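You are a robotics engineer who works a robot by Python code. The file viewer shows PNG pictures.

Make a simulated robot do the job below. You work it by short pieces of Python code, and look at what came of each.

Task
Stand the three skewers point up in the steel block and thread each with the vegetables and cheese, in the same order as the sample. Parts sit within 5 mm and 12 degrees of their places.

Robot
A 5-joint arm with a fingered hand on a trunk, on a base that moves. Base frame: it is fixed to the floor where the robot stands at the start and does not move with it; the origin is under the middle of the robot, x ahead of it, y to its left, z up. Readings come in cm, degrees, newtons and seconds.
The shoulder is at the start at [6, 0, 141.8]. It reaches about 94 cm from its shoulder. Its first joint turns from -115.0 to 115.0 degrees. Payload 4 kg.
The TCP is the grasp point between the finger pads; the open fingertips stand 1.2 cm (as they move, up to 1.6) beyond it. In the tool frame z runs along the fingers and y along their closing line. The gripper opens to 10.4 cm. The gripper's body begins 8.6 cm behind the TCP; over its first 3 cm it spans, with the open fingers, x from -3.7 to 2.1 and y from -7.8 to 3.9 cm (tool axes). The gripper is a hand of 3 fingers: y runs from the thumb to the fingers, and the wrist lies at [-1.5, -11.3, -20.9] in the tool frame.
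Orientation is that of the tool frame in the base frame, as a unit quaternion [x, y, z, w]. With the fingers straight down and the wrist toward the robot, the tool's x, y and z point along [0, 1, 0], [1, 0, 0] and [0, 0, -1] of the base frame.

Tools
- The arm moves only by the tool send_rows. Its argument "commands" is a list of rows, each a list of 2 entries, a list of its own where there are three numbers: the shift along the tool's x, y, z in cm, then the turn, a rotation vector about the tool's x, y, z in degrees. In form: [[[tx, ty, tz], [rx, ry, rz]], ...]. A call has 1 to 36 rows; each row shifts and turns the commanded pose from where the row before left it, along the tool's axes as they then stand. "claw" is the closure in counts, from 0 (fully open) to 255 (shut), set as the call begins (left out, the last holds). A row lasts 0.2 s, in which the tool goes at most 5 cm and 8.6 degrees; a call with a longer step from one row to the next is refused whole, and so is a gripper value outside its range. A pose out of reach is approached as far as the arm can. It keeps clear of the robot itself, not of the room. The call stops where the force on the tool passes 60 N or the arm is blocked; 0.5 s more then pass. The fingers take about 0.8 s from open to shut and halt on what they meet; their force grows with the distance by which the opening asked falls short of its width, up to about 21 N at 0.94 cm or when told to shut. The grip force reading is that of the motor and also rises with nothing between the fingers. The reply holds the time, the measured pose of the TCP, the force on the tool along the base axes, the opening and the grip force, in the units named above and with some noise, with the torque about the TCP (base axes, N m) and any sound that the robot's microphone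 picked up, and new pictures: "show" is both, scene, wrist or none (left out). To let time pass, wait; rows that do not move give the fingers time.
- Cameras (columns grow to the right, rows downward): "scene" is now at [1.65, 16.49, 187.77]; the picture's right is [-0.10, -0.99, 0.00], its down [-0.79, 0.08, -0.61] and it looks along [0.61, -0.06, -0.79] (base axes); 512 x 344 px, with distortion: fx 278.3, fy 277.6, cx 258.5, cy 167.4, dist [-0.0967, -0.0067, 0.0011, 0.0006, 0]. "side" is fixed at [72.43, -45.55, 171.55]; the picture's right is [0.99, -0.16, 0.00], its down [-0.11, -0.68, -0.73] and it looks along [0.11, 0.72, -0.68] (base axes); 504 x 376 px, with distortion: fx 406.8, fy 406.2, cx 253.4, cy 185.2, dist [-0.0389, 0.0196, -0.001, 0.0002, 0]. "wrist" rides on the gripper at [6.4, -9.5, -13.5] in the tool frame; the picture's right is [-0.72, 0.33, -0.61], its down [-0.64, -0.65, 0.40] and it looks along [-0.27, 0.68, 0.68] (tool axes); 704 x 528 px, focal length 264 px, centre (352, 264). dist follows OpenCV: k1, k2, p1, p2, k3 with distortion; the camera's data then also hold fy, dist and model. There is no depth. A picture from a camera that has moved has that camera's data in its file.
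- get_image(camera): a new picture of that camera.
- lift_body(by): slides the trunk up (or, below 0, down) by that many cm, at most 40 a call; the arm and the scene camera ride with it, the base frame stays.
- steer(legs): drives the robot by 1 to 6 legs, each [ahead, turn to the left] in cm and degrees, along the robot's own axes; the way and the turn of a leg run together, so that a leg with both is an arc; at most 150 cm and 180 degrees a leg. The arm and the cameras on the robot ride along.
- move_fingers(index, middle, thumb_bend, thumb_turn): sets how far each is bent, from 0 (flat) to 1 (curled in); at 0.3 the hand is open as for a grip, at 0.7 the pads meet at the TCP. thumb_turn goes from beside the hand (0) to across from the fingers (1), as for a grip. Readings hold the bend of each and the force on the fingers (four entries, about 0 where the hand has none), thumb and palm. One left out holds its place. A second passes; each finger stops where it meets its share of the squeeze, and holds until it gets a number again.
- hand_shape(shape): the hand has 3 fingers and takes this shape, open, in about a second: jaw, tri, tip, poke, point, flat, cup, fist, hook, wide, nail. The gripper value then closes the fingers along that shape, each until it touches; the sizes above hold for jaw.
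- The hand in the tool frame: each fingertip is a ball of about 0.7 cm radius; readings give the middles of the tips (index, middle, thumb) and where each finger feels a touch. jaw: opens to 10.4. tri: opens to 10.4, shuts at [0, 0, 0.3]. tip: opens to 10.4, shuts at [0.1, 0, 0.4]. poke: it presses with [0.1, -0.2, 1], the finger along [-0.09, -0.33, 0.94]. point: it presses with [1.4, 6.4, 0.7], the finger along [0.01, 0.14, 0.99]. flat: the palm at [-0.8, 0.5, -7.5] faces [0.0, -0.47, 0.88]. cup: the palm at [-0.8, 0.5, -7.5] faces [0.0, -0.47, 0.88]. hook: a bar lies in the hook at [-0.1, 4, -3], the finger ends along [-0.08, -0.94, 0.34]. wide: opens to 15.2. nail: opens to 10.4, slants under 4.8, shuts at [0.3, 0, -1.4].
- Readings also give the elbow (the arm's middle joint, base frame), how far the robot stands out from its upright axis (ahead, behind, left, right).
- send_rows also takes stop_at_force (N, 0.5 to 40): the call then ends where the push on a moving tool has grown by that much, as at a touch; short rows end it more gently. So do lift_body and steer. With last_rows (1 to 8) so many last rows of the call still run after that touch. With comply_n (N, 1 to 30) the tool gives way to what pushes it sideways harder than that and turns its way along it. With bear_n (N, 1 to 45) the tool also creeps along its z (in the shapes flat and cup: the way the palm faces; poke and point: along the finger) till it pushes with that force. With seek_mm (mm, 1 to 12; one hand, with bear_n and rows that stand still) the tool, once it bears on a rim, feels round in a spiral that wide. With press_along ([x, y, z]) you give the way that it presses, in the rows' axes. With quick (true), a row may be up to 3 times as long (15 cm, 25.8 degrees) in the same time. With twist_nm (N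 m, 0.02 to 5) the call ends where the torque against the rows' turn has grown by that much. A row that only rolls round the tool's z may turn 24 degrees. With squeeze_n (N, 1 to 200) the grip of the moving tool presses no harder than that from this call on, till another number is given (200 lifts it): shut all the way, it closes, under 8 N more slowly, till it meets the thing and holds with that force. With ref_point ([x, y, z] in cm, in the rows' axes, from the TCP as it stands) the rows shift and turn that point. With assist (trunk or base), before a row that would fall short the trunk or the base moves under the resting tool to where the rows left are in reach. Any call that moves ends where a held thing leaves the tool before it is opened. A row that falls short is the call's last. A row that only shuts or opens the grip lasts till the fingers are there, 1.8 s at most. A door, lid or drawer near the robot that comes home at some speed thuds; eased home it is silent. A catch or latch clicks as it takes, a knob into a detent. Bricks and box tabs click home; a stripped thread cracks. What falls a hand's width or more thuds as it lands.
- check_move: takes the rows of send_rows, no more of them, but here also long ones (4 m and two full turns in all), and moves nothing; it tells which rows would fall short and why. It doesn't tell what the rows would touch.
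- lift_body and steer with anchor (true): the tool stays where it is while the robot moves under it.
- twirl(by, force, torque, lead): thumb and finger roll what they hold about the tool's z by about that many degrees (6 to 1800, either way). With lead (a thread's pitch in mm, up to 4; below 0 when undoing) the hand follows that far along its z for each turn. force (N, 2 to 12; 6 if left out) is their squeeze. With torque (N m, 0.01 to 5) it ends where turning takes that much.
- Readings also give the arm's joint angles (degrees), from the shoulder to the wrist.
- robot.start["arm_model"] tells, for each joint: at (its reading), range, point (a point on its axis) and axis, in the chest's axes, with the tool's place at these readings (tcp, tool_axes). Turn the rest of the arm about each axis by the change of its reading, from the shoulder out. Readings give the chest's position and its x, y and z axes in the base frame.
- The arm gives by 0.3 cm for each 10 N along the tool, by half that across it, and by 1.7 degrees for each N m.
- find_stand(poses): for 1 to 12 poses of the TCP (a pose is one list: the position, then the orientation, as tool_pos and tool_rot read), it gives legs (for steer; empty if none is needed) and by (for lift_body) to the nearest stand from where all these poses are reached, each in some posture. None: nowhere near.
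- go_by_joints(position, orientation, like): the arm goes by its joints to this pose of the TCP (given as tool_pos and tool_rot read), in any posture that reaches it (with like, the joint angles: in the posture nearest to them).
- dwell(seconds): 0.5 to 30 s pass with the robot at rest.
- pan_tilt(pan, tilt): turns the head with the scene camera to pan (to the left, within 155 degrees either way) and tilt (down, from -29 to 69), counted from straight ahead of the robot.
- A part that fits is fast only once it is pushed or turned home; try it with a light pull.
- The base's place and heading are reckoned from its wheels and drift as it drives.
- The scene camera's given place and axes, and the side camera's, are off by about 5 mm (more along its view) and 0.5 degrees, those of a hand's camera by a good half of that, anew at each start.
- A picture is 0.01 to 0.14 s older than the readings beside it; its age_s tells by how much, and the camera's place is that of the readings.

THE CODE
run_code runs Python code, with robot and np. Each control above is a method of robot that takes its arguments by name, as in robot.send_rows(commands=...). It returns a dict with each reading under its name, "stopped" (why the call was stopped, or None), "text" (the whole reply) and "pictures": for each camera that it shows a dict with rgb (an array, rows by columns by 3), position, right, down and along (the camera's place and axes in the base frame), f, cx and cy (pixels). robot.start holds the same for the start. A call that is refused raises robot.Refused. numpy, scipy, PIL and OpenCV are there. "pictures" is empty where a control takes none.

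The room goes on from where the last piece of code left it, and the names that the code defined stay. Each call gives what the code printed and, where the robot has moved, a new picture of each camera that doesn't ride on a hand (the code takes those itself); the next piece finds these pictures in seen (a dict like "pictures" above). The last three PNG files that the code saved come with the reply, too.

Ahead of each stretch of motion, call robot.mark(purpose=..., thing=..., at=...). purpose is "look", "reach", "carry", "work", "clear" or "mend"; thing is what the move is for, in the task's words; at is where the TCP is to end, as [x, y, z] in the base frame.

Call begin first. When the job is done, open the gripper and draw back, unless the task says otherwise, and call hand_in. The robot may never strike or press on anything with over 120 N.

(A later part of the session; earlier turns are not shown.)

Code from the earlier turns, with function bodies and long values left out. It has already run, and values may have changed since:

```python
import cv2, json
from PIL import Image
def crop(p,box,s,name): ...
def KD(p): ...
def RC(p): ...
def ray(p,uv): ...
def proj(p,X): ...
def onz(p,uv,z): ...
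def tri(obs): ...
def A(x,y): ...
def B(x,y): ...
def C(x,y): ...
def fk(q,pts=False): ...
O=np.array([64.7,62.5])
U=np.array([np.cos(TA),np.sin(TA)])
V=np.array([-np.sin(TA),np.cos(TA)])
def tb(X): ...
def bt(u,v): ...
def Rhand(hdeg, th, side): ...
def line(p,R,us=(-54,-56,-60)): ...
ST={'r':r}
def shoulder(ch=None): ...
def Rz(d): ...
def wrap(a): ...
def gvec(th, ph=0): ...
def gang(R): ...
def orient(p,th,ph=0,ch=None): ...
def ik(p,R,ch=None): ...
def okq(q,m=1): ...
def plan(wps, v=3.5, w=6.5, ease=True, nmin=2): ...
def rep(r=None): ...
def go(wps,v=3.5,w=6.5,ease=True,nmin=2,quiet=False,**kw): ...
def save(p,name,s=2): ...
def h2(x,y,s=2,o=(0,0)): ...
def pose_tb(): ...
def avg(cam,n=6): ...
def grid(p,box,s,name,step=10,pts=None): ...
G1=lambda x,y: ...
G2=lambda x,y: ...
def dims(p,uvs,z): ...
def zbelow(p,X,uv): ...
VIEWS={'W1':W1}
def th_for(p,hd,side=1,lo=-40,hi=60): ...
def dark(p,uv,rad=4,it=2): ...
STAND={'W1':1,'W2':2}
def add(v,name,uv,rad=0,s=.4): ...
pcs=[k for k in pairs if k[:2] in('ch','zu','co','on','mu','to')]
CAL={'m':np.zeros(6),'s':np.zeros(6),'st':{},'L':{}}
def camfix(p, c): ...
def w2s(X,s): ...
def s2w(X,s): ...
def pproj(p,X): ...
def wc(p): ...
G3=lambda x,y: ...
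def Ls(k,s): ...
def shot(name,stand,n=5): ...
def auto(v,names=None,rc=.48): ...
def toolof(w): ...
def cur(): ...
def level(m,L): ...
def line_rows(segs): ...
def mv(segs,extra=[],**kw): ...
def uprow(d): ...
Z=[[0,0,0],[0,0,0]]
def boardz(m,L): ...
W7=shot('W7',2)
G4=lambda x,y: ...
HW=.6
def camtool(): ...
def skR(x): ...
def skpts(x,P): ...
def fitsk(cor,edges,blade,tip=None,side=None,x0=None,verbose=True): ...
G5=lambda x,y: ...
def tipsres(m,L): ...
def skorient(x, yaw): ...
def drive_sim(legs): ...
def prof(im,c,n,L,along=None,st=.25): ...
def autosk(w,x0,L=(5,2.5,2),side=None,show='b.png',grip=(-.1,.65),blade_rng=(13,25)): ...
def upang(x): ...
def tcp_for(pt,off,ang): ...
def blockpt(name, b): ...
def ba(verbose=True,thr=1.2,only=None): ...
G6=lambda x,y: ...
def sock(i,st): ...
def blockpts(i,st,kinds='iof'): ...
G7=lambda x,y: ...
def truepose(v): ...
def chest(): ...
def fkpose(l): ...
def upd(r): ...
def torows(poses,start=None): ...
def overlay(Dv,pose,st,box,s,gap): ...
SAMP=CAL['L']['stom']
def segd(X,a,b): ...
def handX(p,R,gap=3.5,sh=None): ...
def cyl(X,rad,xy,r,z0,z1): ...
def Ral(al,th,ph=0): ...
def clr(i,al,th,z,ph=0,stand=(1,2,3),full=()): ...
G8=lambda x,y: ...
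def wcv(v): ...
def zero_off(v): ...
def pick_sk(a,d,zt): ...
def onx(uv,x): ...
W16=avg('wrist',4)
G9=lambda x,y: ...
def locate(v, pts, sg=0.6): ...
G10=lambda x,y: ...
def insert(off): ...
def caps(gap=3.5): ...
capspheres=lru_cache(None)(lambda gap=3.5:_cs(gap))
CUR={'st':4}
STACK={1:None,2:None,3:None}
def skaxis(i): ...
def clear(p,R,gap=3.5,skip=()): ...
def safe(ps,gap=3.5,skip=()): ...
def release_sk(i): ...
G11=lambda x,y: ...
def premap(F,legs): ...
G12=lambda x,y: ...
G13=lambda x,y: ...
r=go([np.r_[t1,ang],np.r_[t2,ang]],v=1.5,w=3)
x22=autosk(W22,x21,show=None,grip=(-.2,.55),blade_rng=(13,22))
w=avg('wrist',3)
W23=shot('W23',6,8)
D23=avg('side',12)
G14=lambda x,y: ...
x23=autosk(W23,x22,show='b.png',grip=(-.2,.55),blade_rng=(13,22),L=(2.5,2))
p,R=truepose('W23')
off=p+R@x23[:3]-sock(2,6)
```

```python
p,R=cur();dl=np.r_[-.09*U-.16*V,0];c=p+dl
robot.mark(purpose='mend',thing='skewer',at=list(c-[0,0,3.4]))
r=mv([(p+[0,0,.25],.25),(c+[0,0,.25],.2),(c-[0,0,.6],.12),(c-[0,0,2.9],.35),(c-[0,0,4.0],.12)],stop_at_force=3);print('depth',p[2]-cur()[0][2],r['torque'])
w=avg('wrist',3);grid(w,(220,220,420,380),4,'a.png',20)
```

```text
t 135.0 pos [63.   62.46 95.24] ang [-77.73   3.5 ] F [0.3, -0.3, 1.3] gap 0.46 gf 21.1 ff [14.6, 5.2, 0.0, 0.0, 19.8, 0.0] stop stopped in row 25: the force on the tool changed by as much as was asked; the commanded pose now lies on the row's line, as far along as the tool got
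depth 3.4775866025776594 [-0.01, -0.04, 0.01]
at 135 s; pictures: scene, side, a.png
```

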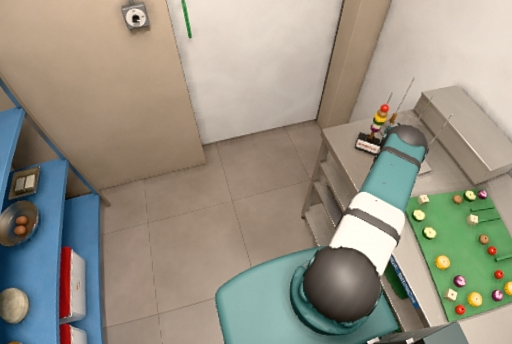

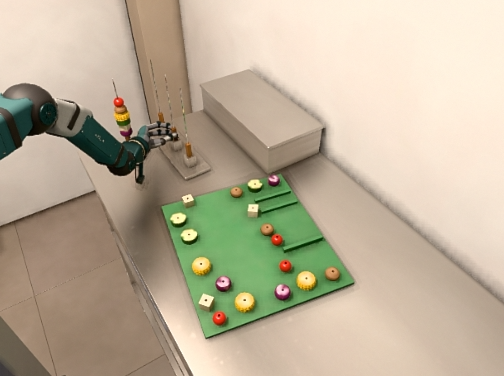

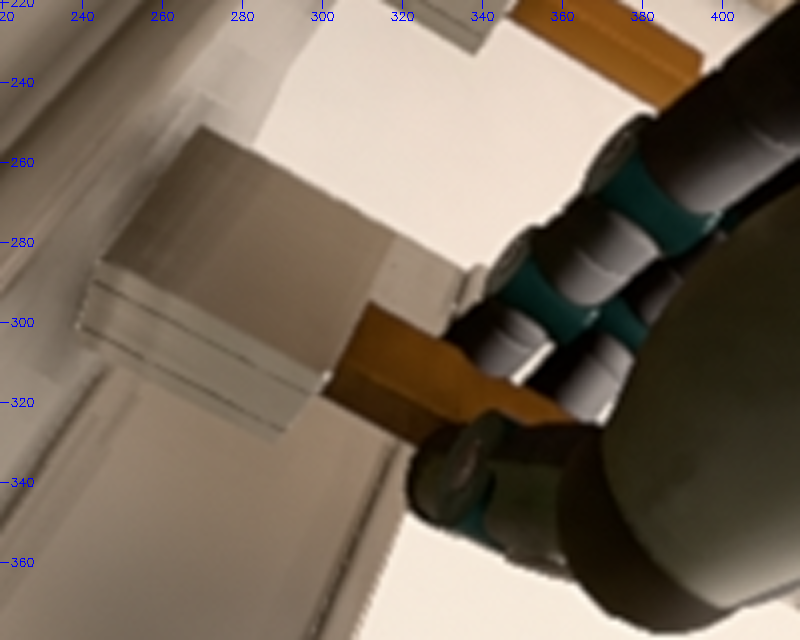

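```python
p,R=cur();th,ph=gang(R)
robot.mark(purpose='clear',thing='skewer',at=list(p+np.r_[-12*U-15*V,12]))
upd(robot.send_rows(commands=[Z],claw=180));rep();STACK[2]=97.2
def off3(u,v,z): return p+np.r_[u*U+v*V,z]
wps=[np.r_[off3(-.3,-.2,1.8),th,ph],np.r_[off3(-1.3,-.9,4),th,ph],np.r_[off3(-4,-4.5,7),th,ph],np.r_[off3(-11,-14,11),th+15,ph]]
ps=plan(wps,2.5,6)
for a,b in ps: print((a-p).round(1),{k:round(float(v),1) for k,v in clear(a,b,ST['r']['finger_gap']).items()})
```

```text
t 136.1 pos [63.01 62.48 95.21] ang [-77.73   3.5 ] F [-0.9, -0.4, 0.4] gap 3.07 gf 0.0 ff [0.0, 0.0, 0.1, 0.0, 0.0, 0.1] stop None
[-0.1 -0.1  0.9] {'sample': 1.2, 1: 5.3, 2: 0.5, 3: 5.2, 'box': 17.3, 'table': 1.7}
[-0.4 -0.6  2.8] {'sample': 0.9, 1: 5.3, 2: 0.6, 3: 5.9, 'box': 17.8, 'table': 3.5}
[-1.  -2.   4.7] {'sample': 0.6, 1: 5.7, 2: 1.2, 3: 7.5, 'box': 18.9, 'table': 5.4}
[-1.5 -3.9  6.1] {'sample': 1.3, 1: 5.1, 2: 2.4, 3: 9.7, 'box': 20.1, 'table': 6.8}
[-1.9 -6.   7.2] {'sample': 2.7, 1: 4.8, 2: 4.3, 3: 11.8, 'box': 21.5, 'table': 7.9}
[-2.4 -8.2  8.2] {'sample': 4.4, 1: 5.5, 2: 6.4, 3: 13.9, 'box': 22.9, 'table': 9.2}
[ -3.  -10.4   9.1] {'sample': 5.7, 1: 6.7, 2: 8.5, 3: 16.1, 'box': 24.3, 'table': 10.7}
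[ -3.5 -12.6   9.9] {'sample': 7.2, 1: 7.8, 2: 10.5, 3: 18.3, 'box': 25.6, 'table': 12.4}
[ -4.  -14.9  10.5] {'sample': 9.0, 1: 8.8, 2: 12.6, 3: 20.5, 'box': 27.0, 'table': 10.3}
[ -4.3 -16.4  10.9] {'sample': 10.2, 1: 9.7, 2: 14.1, 3: 22.0, 'box': 27.9, 'table': 11.5}
[ -4.5 -17.2  11. ] {'sample': 10.9, 1: 10.2, 2: 14.8, 3: 22.8, 'box': 28.3, 'table': 12.1}
at 136 s; pictures: scene, side
```

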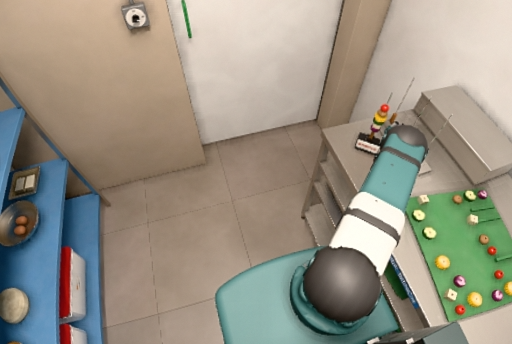

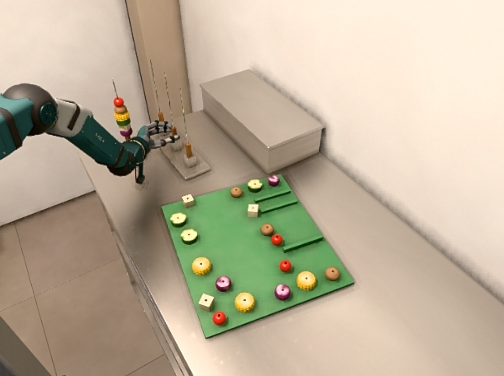

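```python
def rays(p,uv):
    uv=np.array(uv,float);d=np.c_[(uv[:,0]-p['cx'])/p['f'],(uv[:,1]-p['cy'])/p['f'],np.ones(len(uv))]@RC(p);return np.array(p['position']),d/np.linalg.norm(d,axis=1,keepdims=True)
ZB=89.2
def profile(v,k):
    c=wcv(v);X=Ls(k,STAND[v]);im=VIEWS[v]['f32'];u=pproj(c,X-[0,0,.8])[0]
    m=((im[...,0]>im[...,1]*.85)&(im.max(2)>25)).astype(np.uint8);n,lab=cv2.connectedComponents(m,connectivity=4);m=(lab==lab[int(u[1]),int(u[0])]).astype(np.uint8)
    ct=max(cv2.findContours(m,cv2.RETR_EXTERNAL,cv2.CHAIN_APPROX_NONE)[0],key=len)[:,0];o,d=rays(c,ct)
    dh=d[:,:2]/np.linalg.norm(d[:,:2],axis=1,keepdims=True);e=X[:2]-o[:2];lat=dh[:,0]*e[1]-dh[:,1]*e[0]
    px=np.linalg.norm(X-o)/264*.5;print(v,k,'r',round(lat.max()+px,2),round(-lat.min()+px,2),'top',round(X[2],2),tb(CAL['L'][k]))
for v,ks in (('W14',['on1','co1','to1','mu2','to2','to3','co3','on3']),('W4',['mu1','on3','zu3']),('W2',['zu1','zu2','mu1']),('W1',['zu1','zu2','mu2'])):
    for k in ks: profile(v,k)
CH={}
for k,v,us in(('ch1','W3',[h2(175,803),h2(305,831),h2(226,976),h2(69,954)]),('ch2','W14',[h2(190,381),h2(241,363),h2(275,389),h2(225,408)]),('ch3','W14',[h2(486,853),h2(541,805),h2(575,854),h2(521,904)])):
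    X=dims(wcv(v),us,91.62);e=np.diff(np.r_[X,X[:1]],axis=0);a=np.degrees(np.angle(np.sum((e[:,0]+1j*e[:,1])**4))/4)-CAL['st'][STAND[v]][2];CH[k]=a;print(k,a,a-23.5)
print({k:(tb(CAL['L'][k]).round(1).tolist(),round(float(CAL['L'][k][2]),2)) for k in pcs})
grid(W7,(120,320,285,430),8,'a.png')
```

```text
W14 on1 r 1.94 2.0 top 91.12 [-13.41 -53.46]
W14 co1 r 2.35 2.33 top 91.14 [-15.41 -46.25]
W14 to1 r 1.64 1.65 top 91.63 [-18.51 -60.8 ]
W14 mu2 r 1.83 1.89 top 91.05 [  4.57 -45.09]
W14 to2 r 1.58 1.6 top 91.78 [  4.55 -49.59]
W14 to3 r 1.61 1.7 top 91.68 [  1.66 -57.35]
W14 co3 r 2.4 2.42 top 91.08 [  3.45 -63.16]
W14 on3 r 44.65 44.65 top 91.08 [ 16.81 -30.42]
W4 mu1 r 1.86 1.8 top 91.07 [  4.97 -28.67]
W4 on3 r 22.13 25.55 top 91.08 [ 16.81 -30.42]
W4 zu3 r 17.21 19.61 top 90.66 [ 11.01 -29.09]
W2 zu1 r 2.14 2.15 top 90.7 [-13.64 -29.27]
W2 zu2 r 2.2 2.15 top 90.72 [-13.73 -36.09]
W2 mu1 r 1.89 1.82 top 91.07 [  4.97 -28.67]
W1 zu1 r 2.05 2.12 top 90.7 [-13.64 -29.27]
W1 zu2 r 2.09 2.11 top 90.72 [-13.73 -36.09]
W1 mu2 r 1.92 1.85 top 91.05 [  4.57 -45.09]
 [[67.96, 38.02], [68.71, 35.57], [66.24, 34.81], [65.52, 37.27]] [2.56, 2.58, 2.56, 2.55]
ch1 17.021187990613605 -6.478812009386395
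 [[82.62, 30.77], [85.25, 30.24], [84.65, 27.69], [82.03, 28.3]] [2.69, 2.61, 2.68, 2.54]
ch2 -12.461270662238945 -35.961270662238945
 [[68.2, 4.88], [70.58, 3.65], [69.37, 1.41], [67.09, 2.72]] [2.68, 2.54, 2.63, 2.44]
ch3 -27.982073558210597 -51.4820735582106
{'ch1': ([-8.5, -24.7], 91.43), 'ch2': ([5.0, -37.5], 91.43), 'ch3': ([-19.1, -55.9], 91.52), 'zu1': ([-13.6, -29.3], 90.7), 'zu2': ([-13.7, -36.1], 90.72), 'zu3': ([11.0, -29.1], 90.66), 'co1': ([-15.4, -46.2], 91.14), 'co2': ([-11.8, -60.4], 91.08), 'co3': ([3.4, -63.2], 91.08), 'on1': ([-13.4, -53.5], 91.12), 'on2': ([-3.0, -62.7], 91.08), 'on3': ([16.8, -30.4], 91.08), 'mu1': ([5.0, -28.7], 91.07), 'mu2': ([4.6, -45.1], 91.05), 'mu3': ([10.0, -65.0], 91.06), 'to1': ([-18.5, -60.8], 91.63), 'to2': ([4.5, -49.6], 91.78), 'to3': ([1.7, -57.4], 91.68)}
at 136 s; pictures: a.png
```

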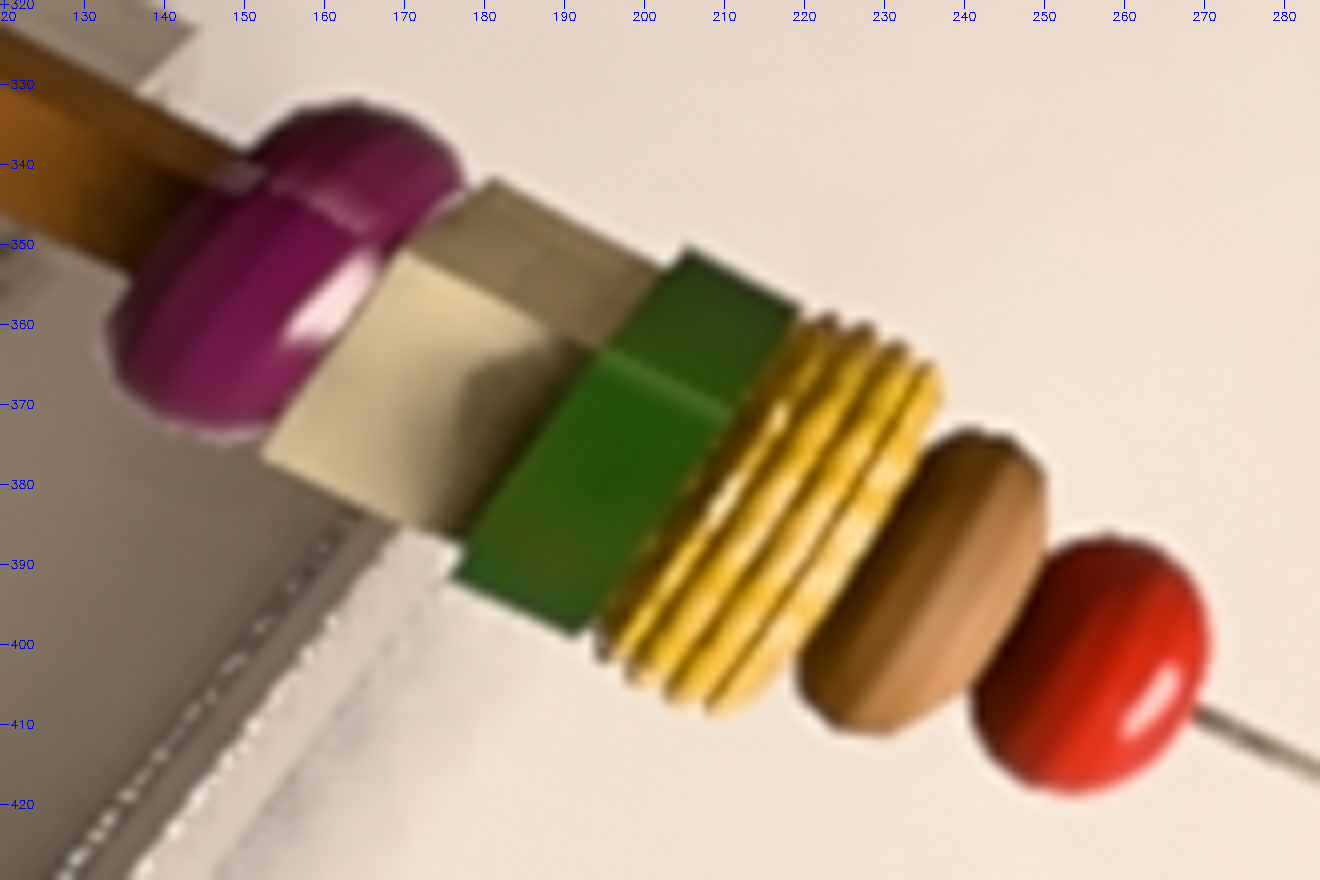

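```python
ZB=89.08
DIM={'on':(1.92,2.0),'ch':(1.3,2.38),'zu':(2.12,1.6),'co':(2.32,2.0),'mu':(1.82,2.0),'to':(1.57,2.6)}
ORDER=['on','ch','zu','co','mu','to'];LEFT=set(pcs)
c16=wc(W16);st4=CAL['st'][4]
RAILS=[[s2w(onz(wcv('W19'),G11(*u),z),st4) for u in us] for us,z in((((113,872),(428,420)),89.9),(((948,735),(910,1030)),90.35))]
d0=(RAILS[0][1]-RAILS[0][0])/np.linalg.norm(RAILS[0][1]-RAILS[0][0]);RAILS[0][1]=RAILS[0][0]+d0*10.2
RAILS.append([x+np.array([-d0[1],d0[0],0])*4.6 for x in RAILS[0]])
RAILS[1]=[s2w(onz(wcv('W14'),h2(*u),90.35),st4) for u in((511,459),(552,366))];print([[tb(x).round(1) for x in r_] for r_ in RAILS])
def grasp_pose(k,th,ph=2.5,ch=None,X=None,dy=0):
    X=CAL['L'][k] if X is None else X;g=gvec(th,ph);rr,hh=DIM[k[:2]];e=rr+.65
    tips=np.array([[.6,e,.5],[-1.1,e,.48],[0,-e,.42]]);hz=tips@g
    z=ZB+max(.8-hz[1],.92-hz[2],{'ch':1.25,'to':1.3}.get(k[:2],0)-(hz[2]+(hz[0]+hz[1])/2)/2)
    p=np.r_[X[:2],z]
    for _ in range(3):
        R=orient(p,th,ph,ch);o=R@[-.15,dy,.45];p=np.r_[X[:2]-o[:2],z]
    return p,R
def pclear(k,p,R,gap,left):
    S,ids=capspheres(round(gap,1));X=p+S[:,:3]@R.T;rad=S[:,3];o={}
    for j in left:
        if j!=k:
            rr,hh=DIM[j[:2]];C=CAL['L'][j]
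            if np.linalg.norm(C[:2]-p[:2])>14: continue
            if j[:2]=='to': o[j]=(np.linalg.norm(X-np.r_[C[:2],ZB+1.2],axis=1)-rad-1.55).min()
            elif j[:2] in('mu','on'): o[j]=(cyl(X,rad,C,rr-.8,ZB+.8,ZB+1.15)-.8).min()
            elif j[:2]=='ch':
                Y=np.abs((X-np.r_[C[:2],ZB+1.2])@Rz(CH[j]))-[1.3,1.3,1.2];o[j]=(np.linalg.norm(np.maximum(Y,0),axis=1)-rad).min()
            else: o[j]=cyl(X,rad,C,rr,ZB,ZB+hh).min()
    for i,(a,b) in enumerate(RAILS): o['rail%d'%i]=(segd(X,a-[0,0,.35],b-[0,0,.35])-rad-.5).min()
    T=np.c_[(X[:,:2]-O)@U,(X[:,:2]-O)@V,X[:,2]];d=np.maximum(np.array([17.3,-25.5,0])-T,T-[45,19,101]);o['box']=(np.linalg.norm(np.maximum(d,0),axis=1)-rad).min()
    return {j:round(float(v),1) for j,v in o.items() if v<.5}
def mkch(u,v,hd): return np.r_[bt(u-6*np.cos(np.radians(hd)),v-6*np.sin(np.radians(hd))),131.84],hd+23.5
for stand in((-58.4,-33.7),):
    ch=mkch(*stand,20)
    for k in sorted(pcs,key=lambda k:(ORDER.index(k[:2]),k)):
        out=[]
        for th in(24,-30):
            p,R=grasp_pose(k,th,2.5,ch);q,D=ik(p,R,ch);out.append((round(float(np.degrees(np.arctan2(R[1,1],R[0,1]))-23.5)),round(float(D),1),pclear(k,p,R,2*DIM[k[:2]][0]+1.1,LEFT)))
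        print(k,*out)
```

```text
[[array([  7. , -38.5]), array([ 17. , -40.4])], [array([  4.1, -52.8]), array([ 15. , -54.8])], [array([  7.8, -34. ]), array([ 17.8, -35.8])]]
on1 (-55, 40.9, {'co2': -0.5}) (10, 40.8, {'ch3': 0.5})
on2 (-58, 52.5, {}) (6, 52.5, {'co3': -0.1})
on3 (-27, 64.2, {'zu3': -0.3}) (36, 64.2, {'box': -0.9})
ch1 (-21, 42.1, {}) (44, 42.1, {})
ch2 (-34, 53.3, {'rail0': -0.0}) (30, 53.2, {'rail2': 0.4})
ch3 (-61, 37.6, {'to1': -1.1}) (5, 37.5, {'on1': -0.2})
zu1 (-26, 37.5, {}) (40, 37.5, {'ch1': 0.3})
zu2 (-34, 37.3, {}) (31, 37.3, {})
zu3 (-26, 58.9, {'on3': -0.1, 'mu1': 0.2}) (37, 58.9, {})
co1 (-48, 37.4, {'on1': 0.3}) (18, 37.3, {})
co2 (-60, 44.8, {}) (4, 44.7, {'to1': 0.3})
co3 (-55, 57.9, {'to3': 0.4}) (8, 57.9, {'on2': -0.2})
mu1 (-26, 53.4, {'zu3': 0.1}) (38, 53.4, {})
mu2 (-40, 53.8, {'to2': -0.0}) (23, 53.8, {})
mu3 (-54, 64.1, {}) (9, 64.1, {'co3': -0.2})
to1 (-65, 40.0, {'ch3': -0.2}) (0, 40.0, {'co2': -0.1})
to2 (-44, 54.6, {'rail1': -0.5}) (19, 54.5, {})
to3 (-52, 54.2, {'co3': -0.6}) (12, 54.2, {})
at 136 s; pictures: none, as the robot has not moved
```

```python
def tclear(i,ch,th,z,ph=2.5,gap=4.6):
    p=np.r_[blockpt('B%dc'%i,CAL['B'])[:2],z];R=orient(p,th,ph,ch);p=p-R@[-.15,0,.45]*[1,1,0];X,rad,ids=handX(p,R,gap,ch);o={}
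    o['samp']=min(cyl(X,rad,SAMP,2.2,96,107.3).min(),cyl(X,rad,SAMP,1.6,96,110.2).min(),cyl(X,rad,SAMP,.2,88,116.3).min())
    for j in(1,2,3):
        s=blockpt('B%dc'%j,CAL['B']);o[j]=cyl(X,rad,s,.15,97,116).min() if j<=i else cyl(X,rad,s,2.3,97,110).min()
    return {k:round(float(v),1) for k,v in o.items()}
for v in(-30,-33,-36,-39):
    ch=mkch(-59.4,v,40);print(v,[tclear(3,ch,24,z) for z in(98.6,101,104.8)],tclear(2,ch,24,98.6))
```

```text
-30 [{'samp': 1.1, 1: 10.0, 2: 2.2, 3: 1.5}, {'samp': 1.6, 1: 10.0, 2: 2.2, 3: 1.5}, {'samp': 2.7, 1: 10.4, 2: 2.2, 3: 1.5}] {'samp': 2.3, 1: 2.5, 2: 1.5, 3: 7.1}
-33 [{'samp': 1.6, 1: 9.6, 2: 2.1, 3: 1.5}, {'samp': 2.1, 1: 9.6, 2: 2.1, 3: 1.5}, {'samp': 3.1, 1: 10.0, 2: 2.1, 3: 1.5}] {'samp': 2.7, 1: 2.4, 2: 1.5, 3: 6.9}
-36 [{'samp': 2.0, 1: 9.3, 2: 2.0, 3: 1.5}, {'samp': 2.5, 1: 9.3, 2: 2.0, 3: 1.5}, {'samp': 3.4, 1: 9.6, 2: 2.0, 3: 1.5}] {'samp': 3.0, 1: 2.3, 2: 1.5, 3: 6.8}
-39 [{'samp': 2.3, 1: 8.8, 2: 1.9, 3: 1.5}, {'samp': 2.5, 1: 8.9, 2: 1.9, 3: 1.5}, {'samp': 3.8, 1: 9.2, 2: 1.9, 3: 1.5}] {'samp': 3.4, 1: 2.2, 2: 1.5, 3: 6.7}
at 136 s; pictures: none, as the robot has not moved
```

```python
p,R=cur();th,ph=gang(R)
legs=[[12.2,0],[0,-49.7]];pre=premap([-16.5,-52],legs);print(tb(pre))
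wps=[np.r_[off3(-.3,-.25,1.8),th,ph],np.r_[off3(-1.2,-1.0,4),th,ph],np.r_[off3(-3.6,-4.7,7),th,ph],np.r_[off3(-11,-14,10.5),-45,ph],np.r_[pre,106,24,2.5]]
ps=plan(wps,2.8,7);c=safe(ps,3.1);print(c,len(ps),ik(*ps[-1]));assert min(c.values())>.4
r=go(wps,2.8,7)
robot.mark(purpose='reach',thing='onion',at=list(CAL['L']['on2']))
r=upd(robot.steer(legs=legs));rep();print(pose_tb(),tb(shoulder()),tb(cur()[0]));CUR['st']=7;CAL['st'][7]=CAL['st'][6].copy()
W24=shot('W24',7);save(W24,'a.png');D24=avg('side',10);grid(D24,(100,45,220,180),7,'b.png')
```

```text
[-23.69 -23.6 ]
{'sample': 0.9, 1: 4.4, 2: 0.5, 3: 5.3, 'box': 17.3, 'table': 1.8} 26 (array([ 65.09,  32.43, 138.87, -36.66,  34.82]), np.float64(31.42816322978931))
t 141.8 pos [ 52.26  31.37 106.13] ang [24.12  2.58] F [-0.8, -0.4, -0.3] gap 3.08 gf 0.0 ff [0.0, 0.0, 0.1, 0.1, 0.0, 0.0] stop None
t 145.3 pos [ 70.12   8.44 106.17] ang [24.04  2.46] F [0.2, 0.0, -0.1] gap 3.08 gf 0.0 ff [0.1, 0.0, 0.0, 0.0, 0.2, 0.0] stop None
(array([-63.84, -39.15]), np.float64(40.07588180672341)) [-59.25 -35.29] [-16.59 -51.73]
at 145 s; pictures: scene, side, a.png, b.png
```

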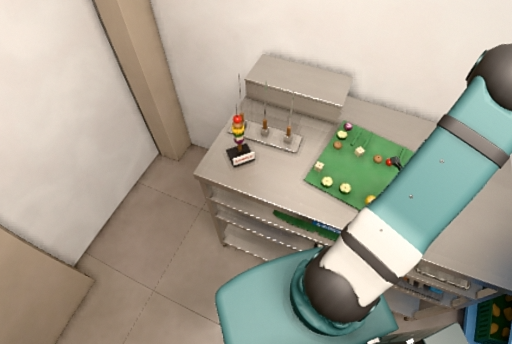

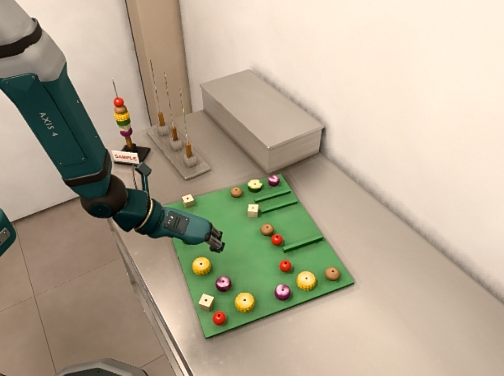

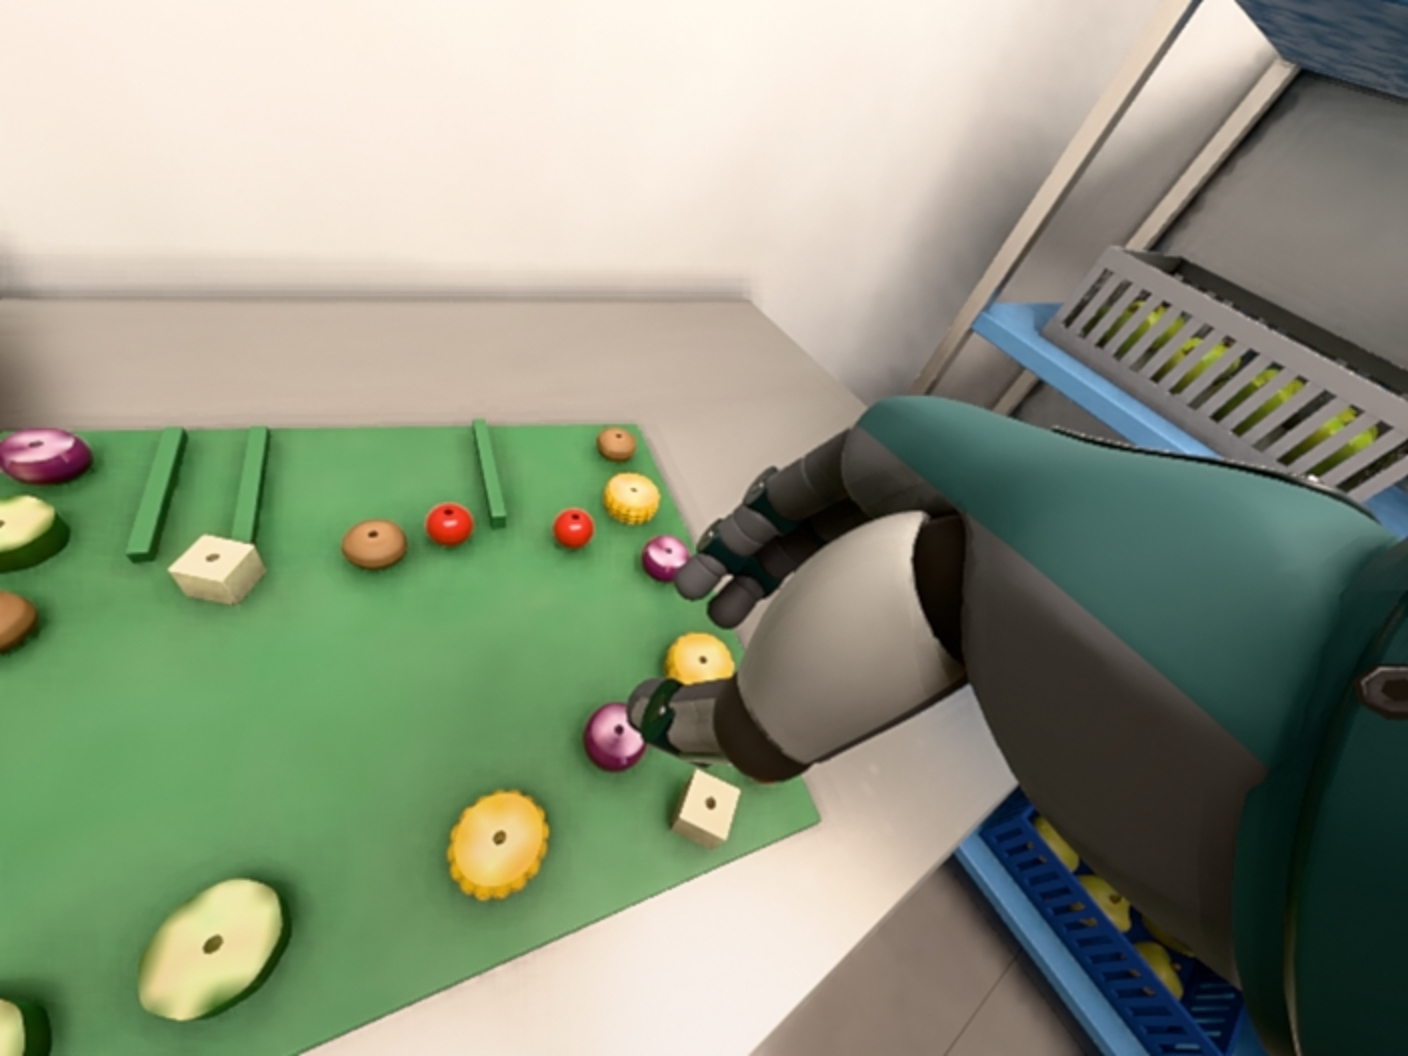

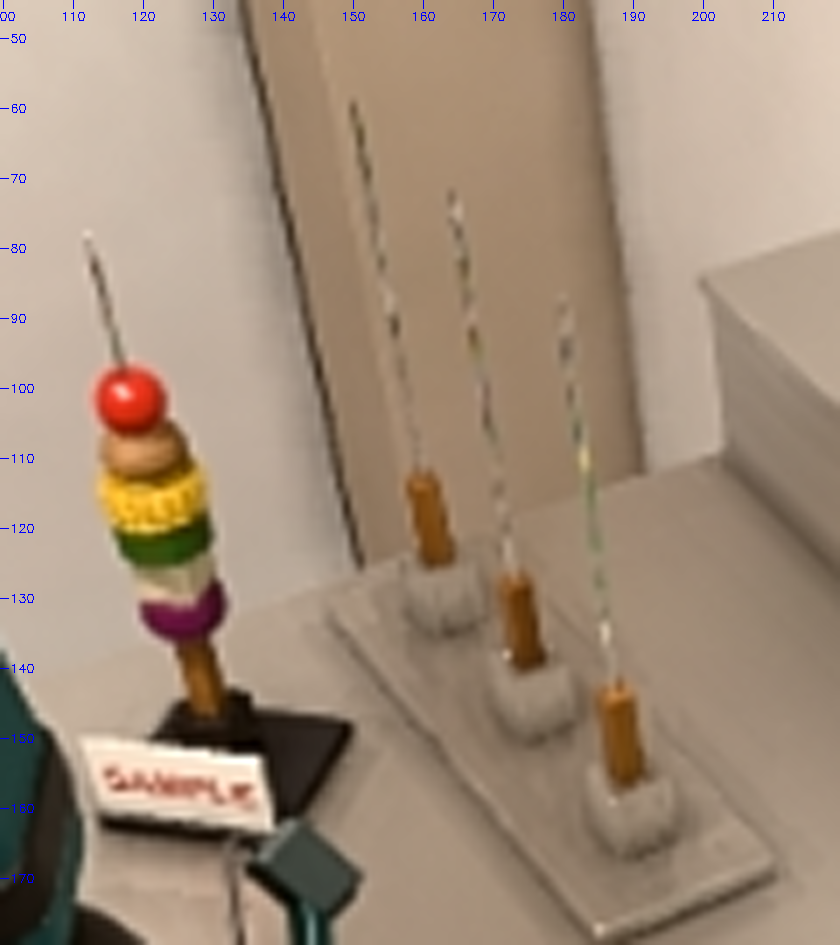

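```python
for k,(uv,rad) in dict(ch2=((213,558),5.5),mu2=((373,535),4.5),to2=((452,512),4),to3=((576,517),3.5),mu3=((619,436),3),co3=((634,490),3),co1=((500,837),6),co2=((703,659),4),ch3=((711,803),5.5),zu2=((213,944),8),on1=((619,730),4.5)).items(): add('W24',k,h2(*uv),rad)
add('W24','on2',h2(669,552),0,.6);add('W24','on3',h2(36,444),0,.8)
ba(only=['W24'])
def claw_for(gap): return int(round(255*(1-gap/10.4)))
def gpose(k,th=24,ph=2.5,dy=0,X=None): return grasp_pose(k,th,ph,None,Ls(k,7) if X is None else X,dy)
k='on2';pg,Rg=gpose(k);print(pg)
robot.mark(purpose='reach',thing='onion',at=list(pg))
r=go([np.r_[pg+[-1,.6,7.5],24,2.5],np.r_[pg+[0,0,3.6],24,2.5]],4,7,claw=claw_for(5.0));print(r['fingertips'])
w=shot('W25',7);grid(w,(240,250,440,420),5,'a.png',20,pproj(wc(w),Ls(k,7)))
```

```text
W24 {} rms 0.20 [ 0.01 -0.03 -0.03  0.01 -0.    0.  ]
mount [ 0.08 -0.09  0.68  0.2  -0.27 -0.06] [0.06 0.06 0.08 0.13 0.11 0.08] side [-0.03  0.07 -0.09 -0.   -0.01 -0.01] 
block [63.93 63.15 92.63 24.79 10.09  0.71  1.38  3.44] [0.61 0.5  0.06 0.43 0.07 0.01 0.01 0.03] stands {1: array([ 0.27,  0.11, -0.01]), 2: array([ 0.38, -0.04, -0.22]), 3: array([-0.13, -0.37, -0.43]), 4: array([-0.42, -0.46, -0.29]), 5: array([-0.25, -0.31, -0.02]), 6: array([-0.36, -0.32, -0.06]), 7: array([-0.56, -0.19, -0.11])}
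[86.22  3.51 90.65]
t 147.4 pos [86.2   3.58 94.23] ang [23.89  2.38] F [0.0, -0.1, 0.1] gap 4.96 gf 0.0 ff [0.1, 0.0, 0.0, 0.1, 0.0, 0.0] stop None
[[0.59, 3.13, 0.35], [-1.07, 3.23, 0.39], [-0.03, -3.26, 0.24]]
at 147 s; pictures: scene, side, a.png
```

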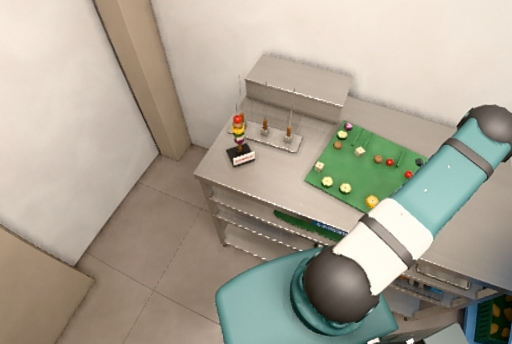

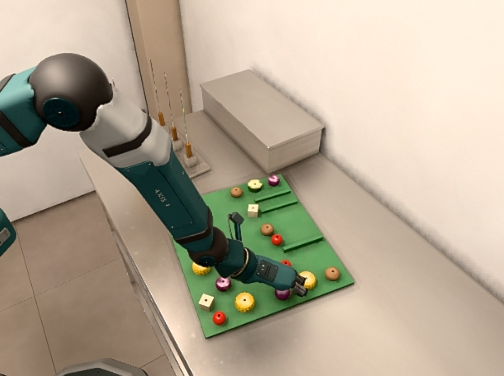

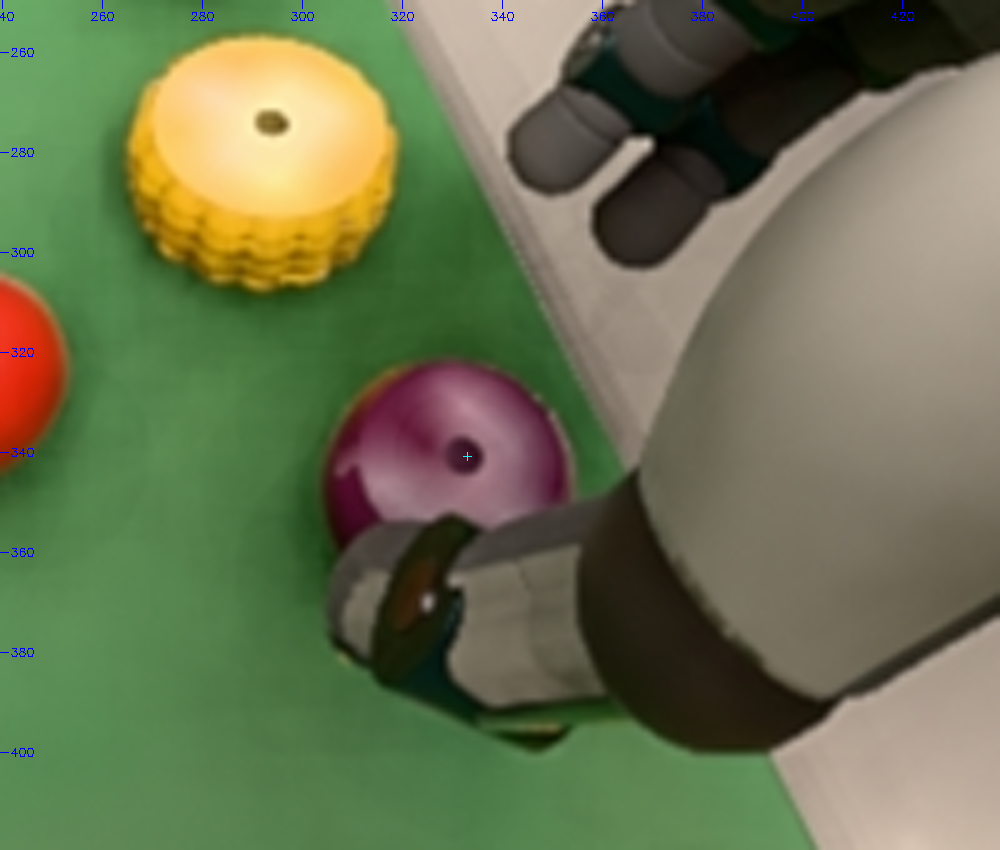

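```python
def descend(pg):
    p,R=cur();r=mv([(pg+[0,0,.9],.48),(pg,.22)],stop_at_force=2.5)
    if r['stopped']: print('touch',r.get('touch'),'short by',cur()[0][2]-pg[2])
    return cur()[0][2]-pg[2]<.3
def close(sq=8):
    r=upd(robot.send_rows(commands=[Z],claw=255,squeeze_n=sq));rep();print(r['fingertips'],r.get('touch'));return r
if descend(pg):
    wa=avg('wrist',3);close(8);wb=avg('wrist',4);PG=cur();p,R=PG;th,ph=gang(R)
    robot.mark(purpose='carry',thing='onion',at=list(sock(3,7)+[0,0,6]))
    r=go([np.r_[p+[0,0,2.5],th,ph],np.r_[p+[-1,2,7],th,ph]],3);print(r['fingertips'],r.get('touch'));wd=avg('wrist',4)
    Image.fromarray(np.hstack([grid(x,(295,260,395,370),5,None,20) for x in(wa,wb,wd)])).save('a.png')
```

```text
t 149.9 pos [86.22  3.46 90.76] ang [23.88  2.4 ] F [0.0, -0.2, 0.2] gap 4.96 gf 0.1 ff [0.1, 0.0, 0.0, 0.0, 0.1, 0.0] stop None
t 151.2 pos [86.2   3.46 90.76] ang [23.88  2.4 ] F [0.1, 0.6, 0.3] gap 3.11 gf 7.7 ff [3.9, 1.4, 0.0, 0.1, 5.0, 0.0] stop None
[[0.6, 2.14, 0.42], [-1.05, 2.19, 0.39], [-0.01, -2.46, 0.34]] [[0.55, 1.69, 0.43], [-0.75, 1.76, 0.47], [-0.11, -1.88, 0.31]]
t 152.6 pos [85.26  5.47 97.68] ang [23.94  2.56] F [-0.5, 0.6, -0.3] gap 3.06 gf 7.9 ff [4.5, 2.1, 0.0, 0.1, 6.7, 0.1] stop None
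[[0.6, 2.14, 0.42], [-1.05, 2.19, 0.39], [-0.01, -2.46, 0.34]] [[0.6, 1.59, 0.48], [-0.78, 1.68, 0.42], [-0.09, -1.71, 0.41]]
at 153 s; pictures: scene, side, a.png
```

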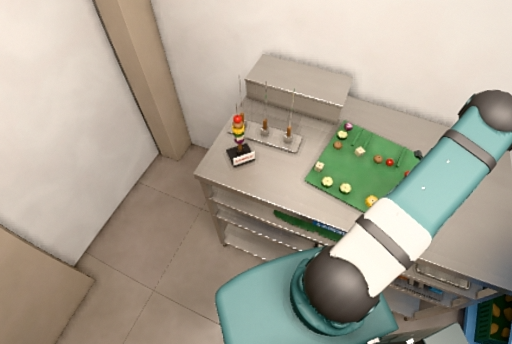

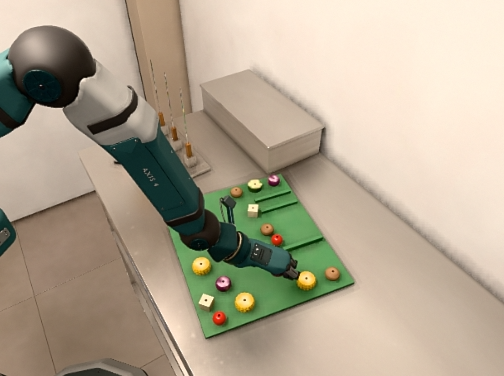

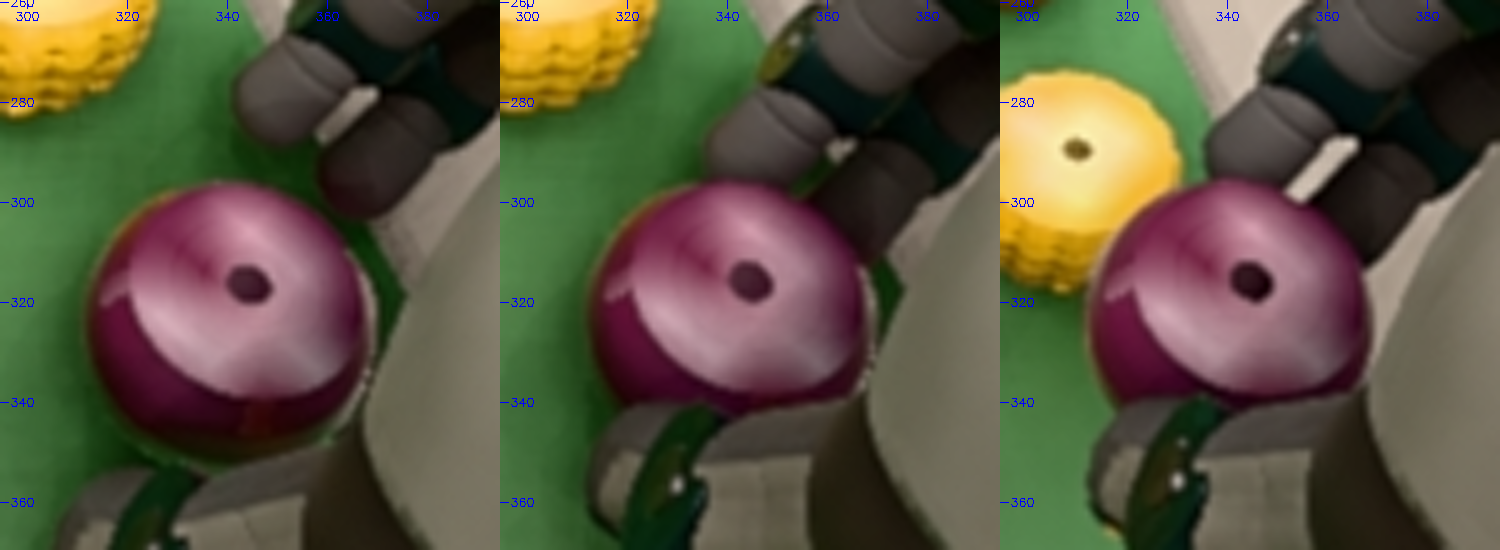

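```python
def holetool(w,ztop,pose,seed=(344.5,316),rad=7):
    u=dark(w,seed,rad,3);o,d=ray(camtool(),u);g=pose[1][2];h=ztop-pose[0][2];return o+d*(h-o@g)/(d@g),u
HT,uh=holetool(wd,ZB+2.0,PG);UPT=PG[1][2];HB=HT-UPT*2.0;print(HT,HB,uh,holetool(wa,ZB+2,PG),PG[1].T@(Ls('on2',7)-PG[0]))
ZT=115.85
def approach_pose(i,HB,ang,back=3.5,up=1.6):
    s,t=skaxis(i);t=w2s(t,CAL['st'][7]);p=tcp_for(t,HB,ang);R=orient(p,*ang);hv=R[:,2]*[1,1,0];hv/=np.linalg.norm(hv);return tcp_for(t-hv*back+[0,0,up],HB,ang)
ang=np.array(gang(PG[1]));pa=approach_pose(3,HB,ang);print(pa,pproj(camtool(),orient(pa,*ang).T@(sock(3,7)+[0,0,23.25]-pa)))
wps=[np.r_[bt(-6,-35),114,ang],np.r_[bt(-4,-15),pa[2]+.8,ang],np.r_[pa,ang]]
ps=plan(wps,4.2,7);c=safe(ps,3.2);print(c,len(ps),ik(*ps[-1]));assert min(c.values())>1
r=go(wps,4.2,7)
W26=shot('W26',7,8);D26=avg('side',10)
def skline(i,zs): s,t=skaxis(i);return np.array([s+(t-s)*(z-s[2])/(t[2]-s[2]) for z in zs])
grid(W26,(130,270,400,520),5,'a.png',20,pproj(wc(W26),w2s(np.r_[skline(3,[ZT,110,104,97.2]),[blockpt('B3o'+s,CAL['B']) for s in('++','+-','--','-+')]],CAL['st'][7])))
```

```text
[ 0.14  0.06 -0.29] [-0.67 -0.03  1.54] [344.78 315.9 ] (array([ 0.16, -0.01, -0.28]), array([344.16, 316.53])) [ 0.19  0.02 -0.19]
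[ 60.77  68.99 119.31] [[289.28 319.93]]
{'sample': 9.7, 1: 2.5, 2: 3.0, 3: 3.8, 'box': 22.5, 'table': 8.2} 20 (array([ 6.4 , 42.44, 82.29, 10.06, 34.74]), np.float64(57.19684370739801))
t 157.1 pos [ 60.75  68.88 119.54] ang [23.83  2.33] F [0.0, 0.5, -0.1] gap 3.03 gf 8.1 ff [4.1, 2.5, 0.0, 0.0, 6.4, 0.1] stop None
at 157 s; pictures: scene, side, a.png
```

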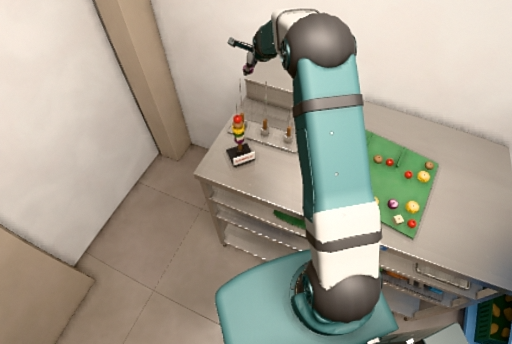

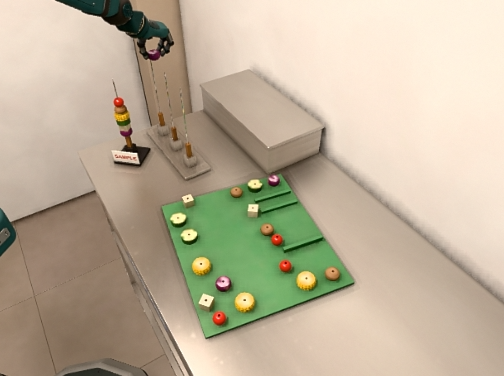

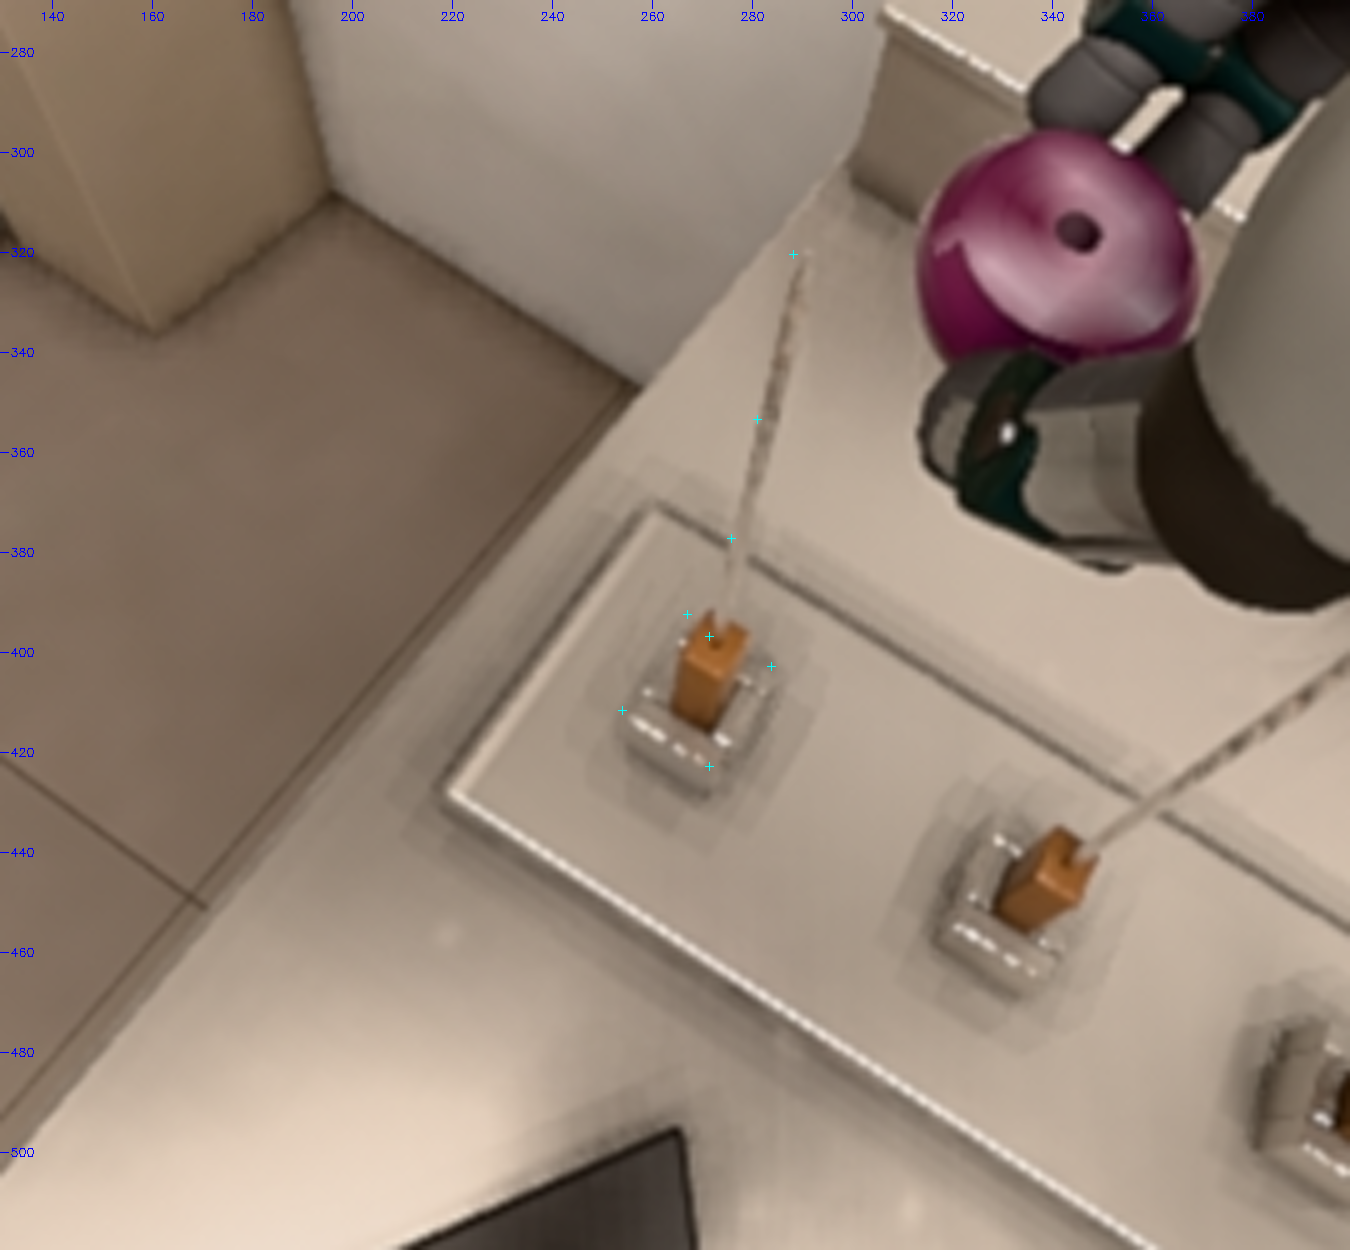

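```python
def enh(p,box,s,pts=None):
    q=dict(p);sub=p['f32'][box[1]:box[3],box[0]:box[2]];med=np.median(sub.reshape(-1,3),0);q['rgb']=np.clip((p['f32']-med)*4+150,0,255).astype(np.uint8);return grid(q,box,s,None,10,pts)
Dc=camfix(D26,CAL['s'])
Image.fromarray(np.hstack([enh(W26,(270,305,305,365),12),grid(W26,(250,382,290,430),15,None,10),grid(D26,(135,35,175,83),15,None,10,proj(Dc,np.r_[skline(3,[ZT,112]),[s2w(cur()[0]+cur()[1]@HB,CAL['st'][7])]]))])).save('a.png')
```

```text
at 157 s; pictures: a.png
```

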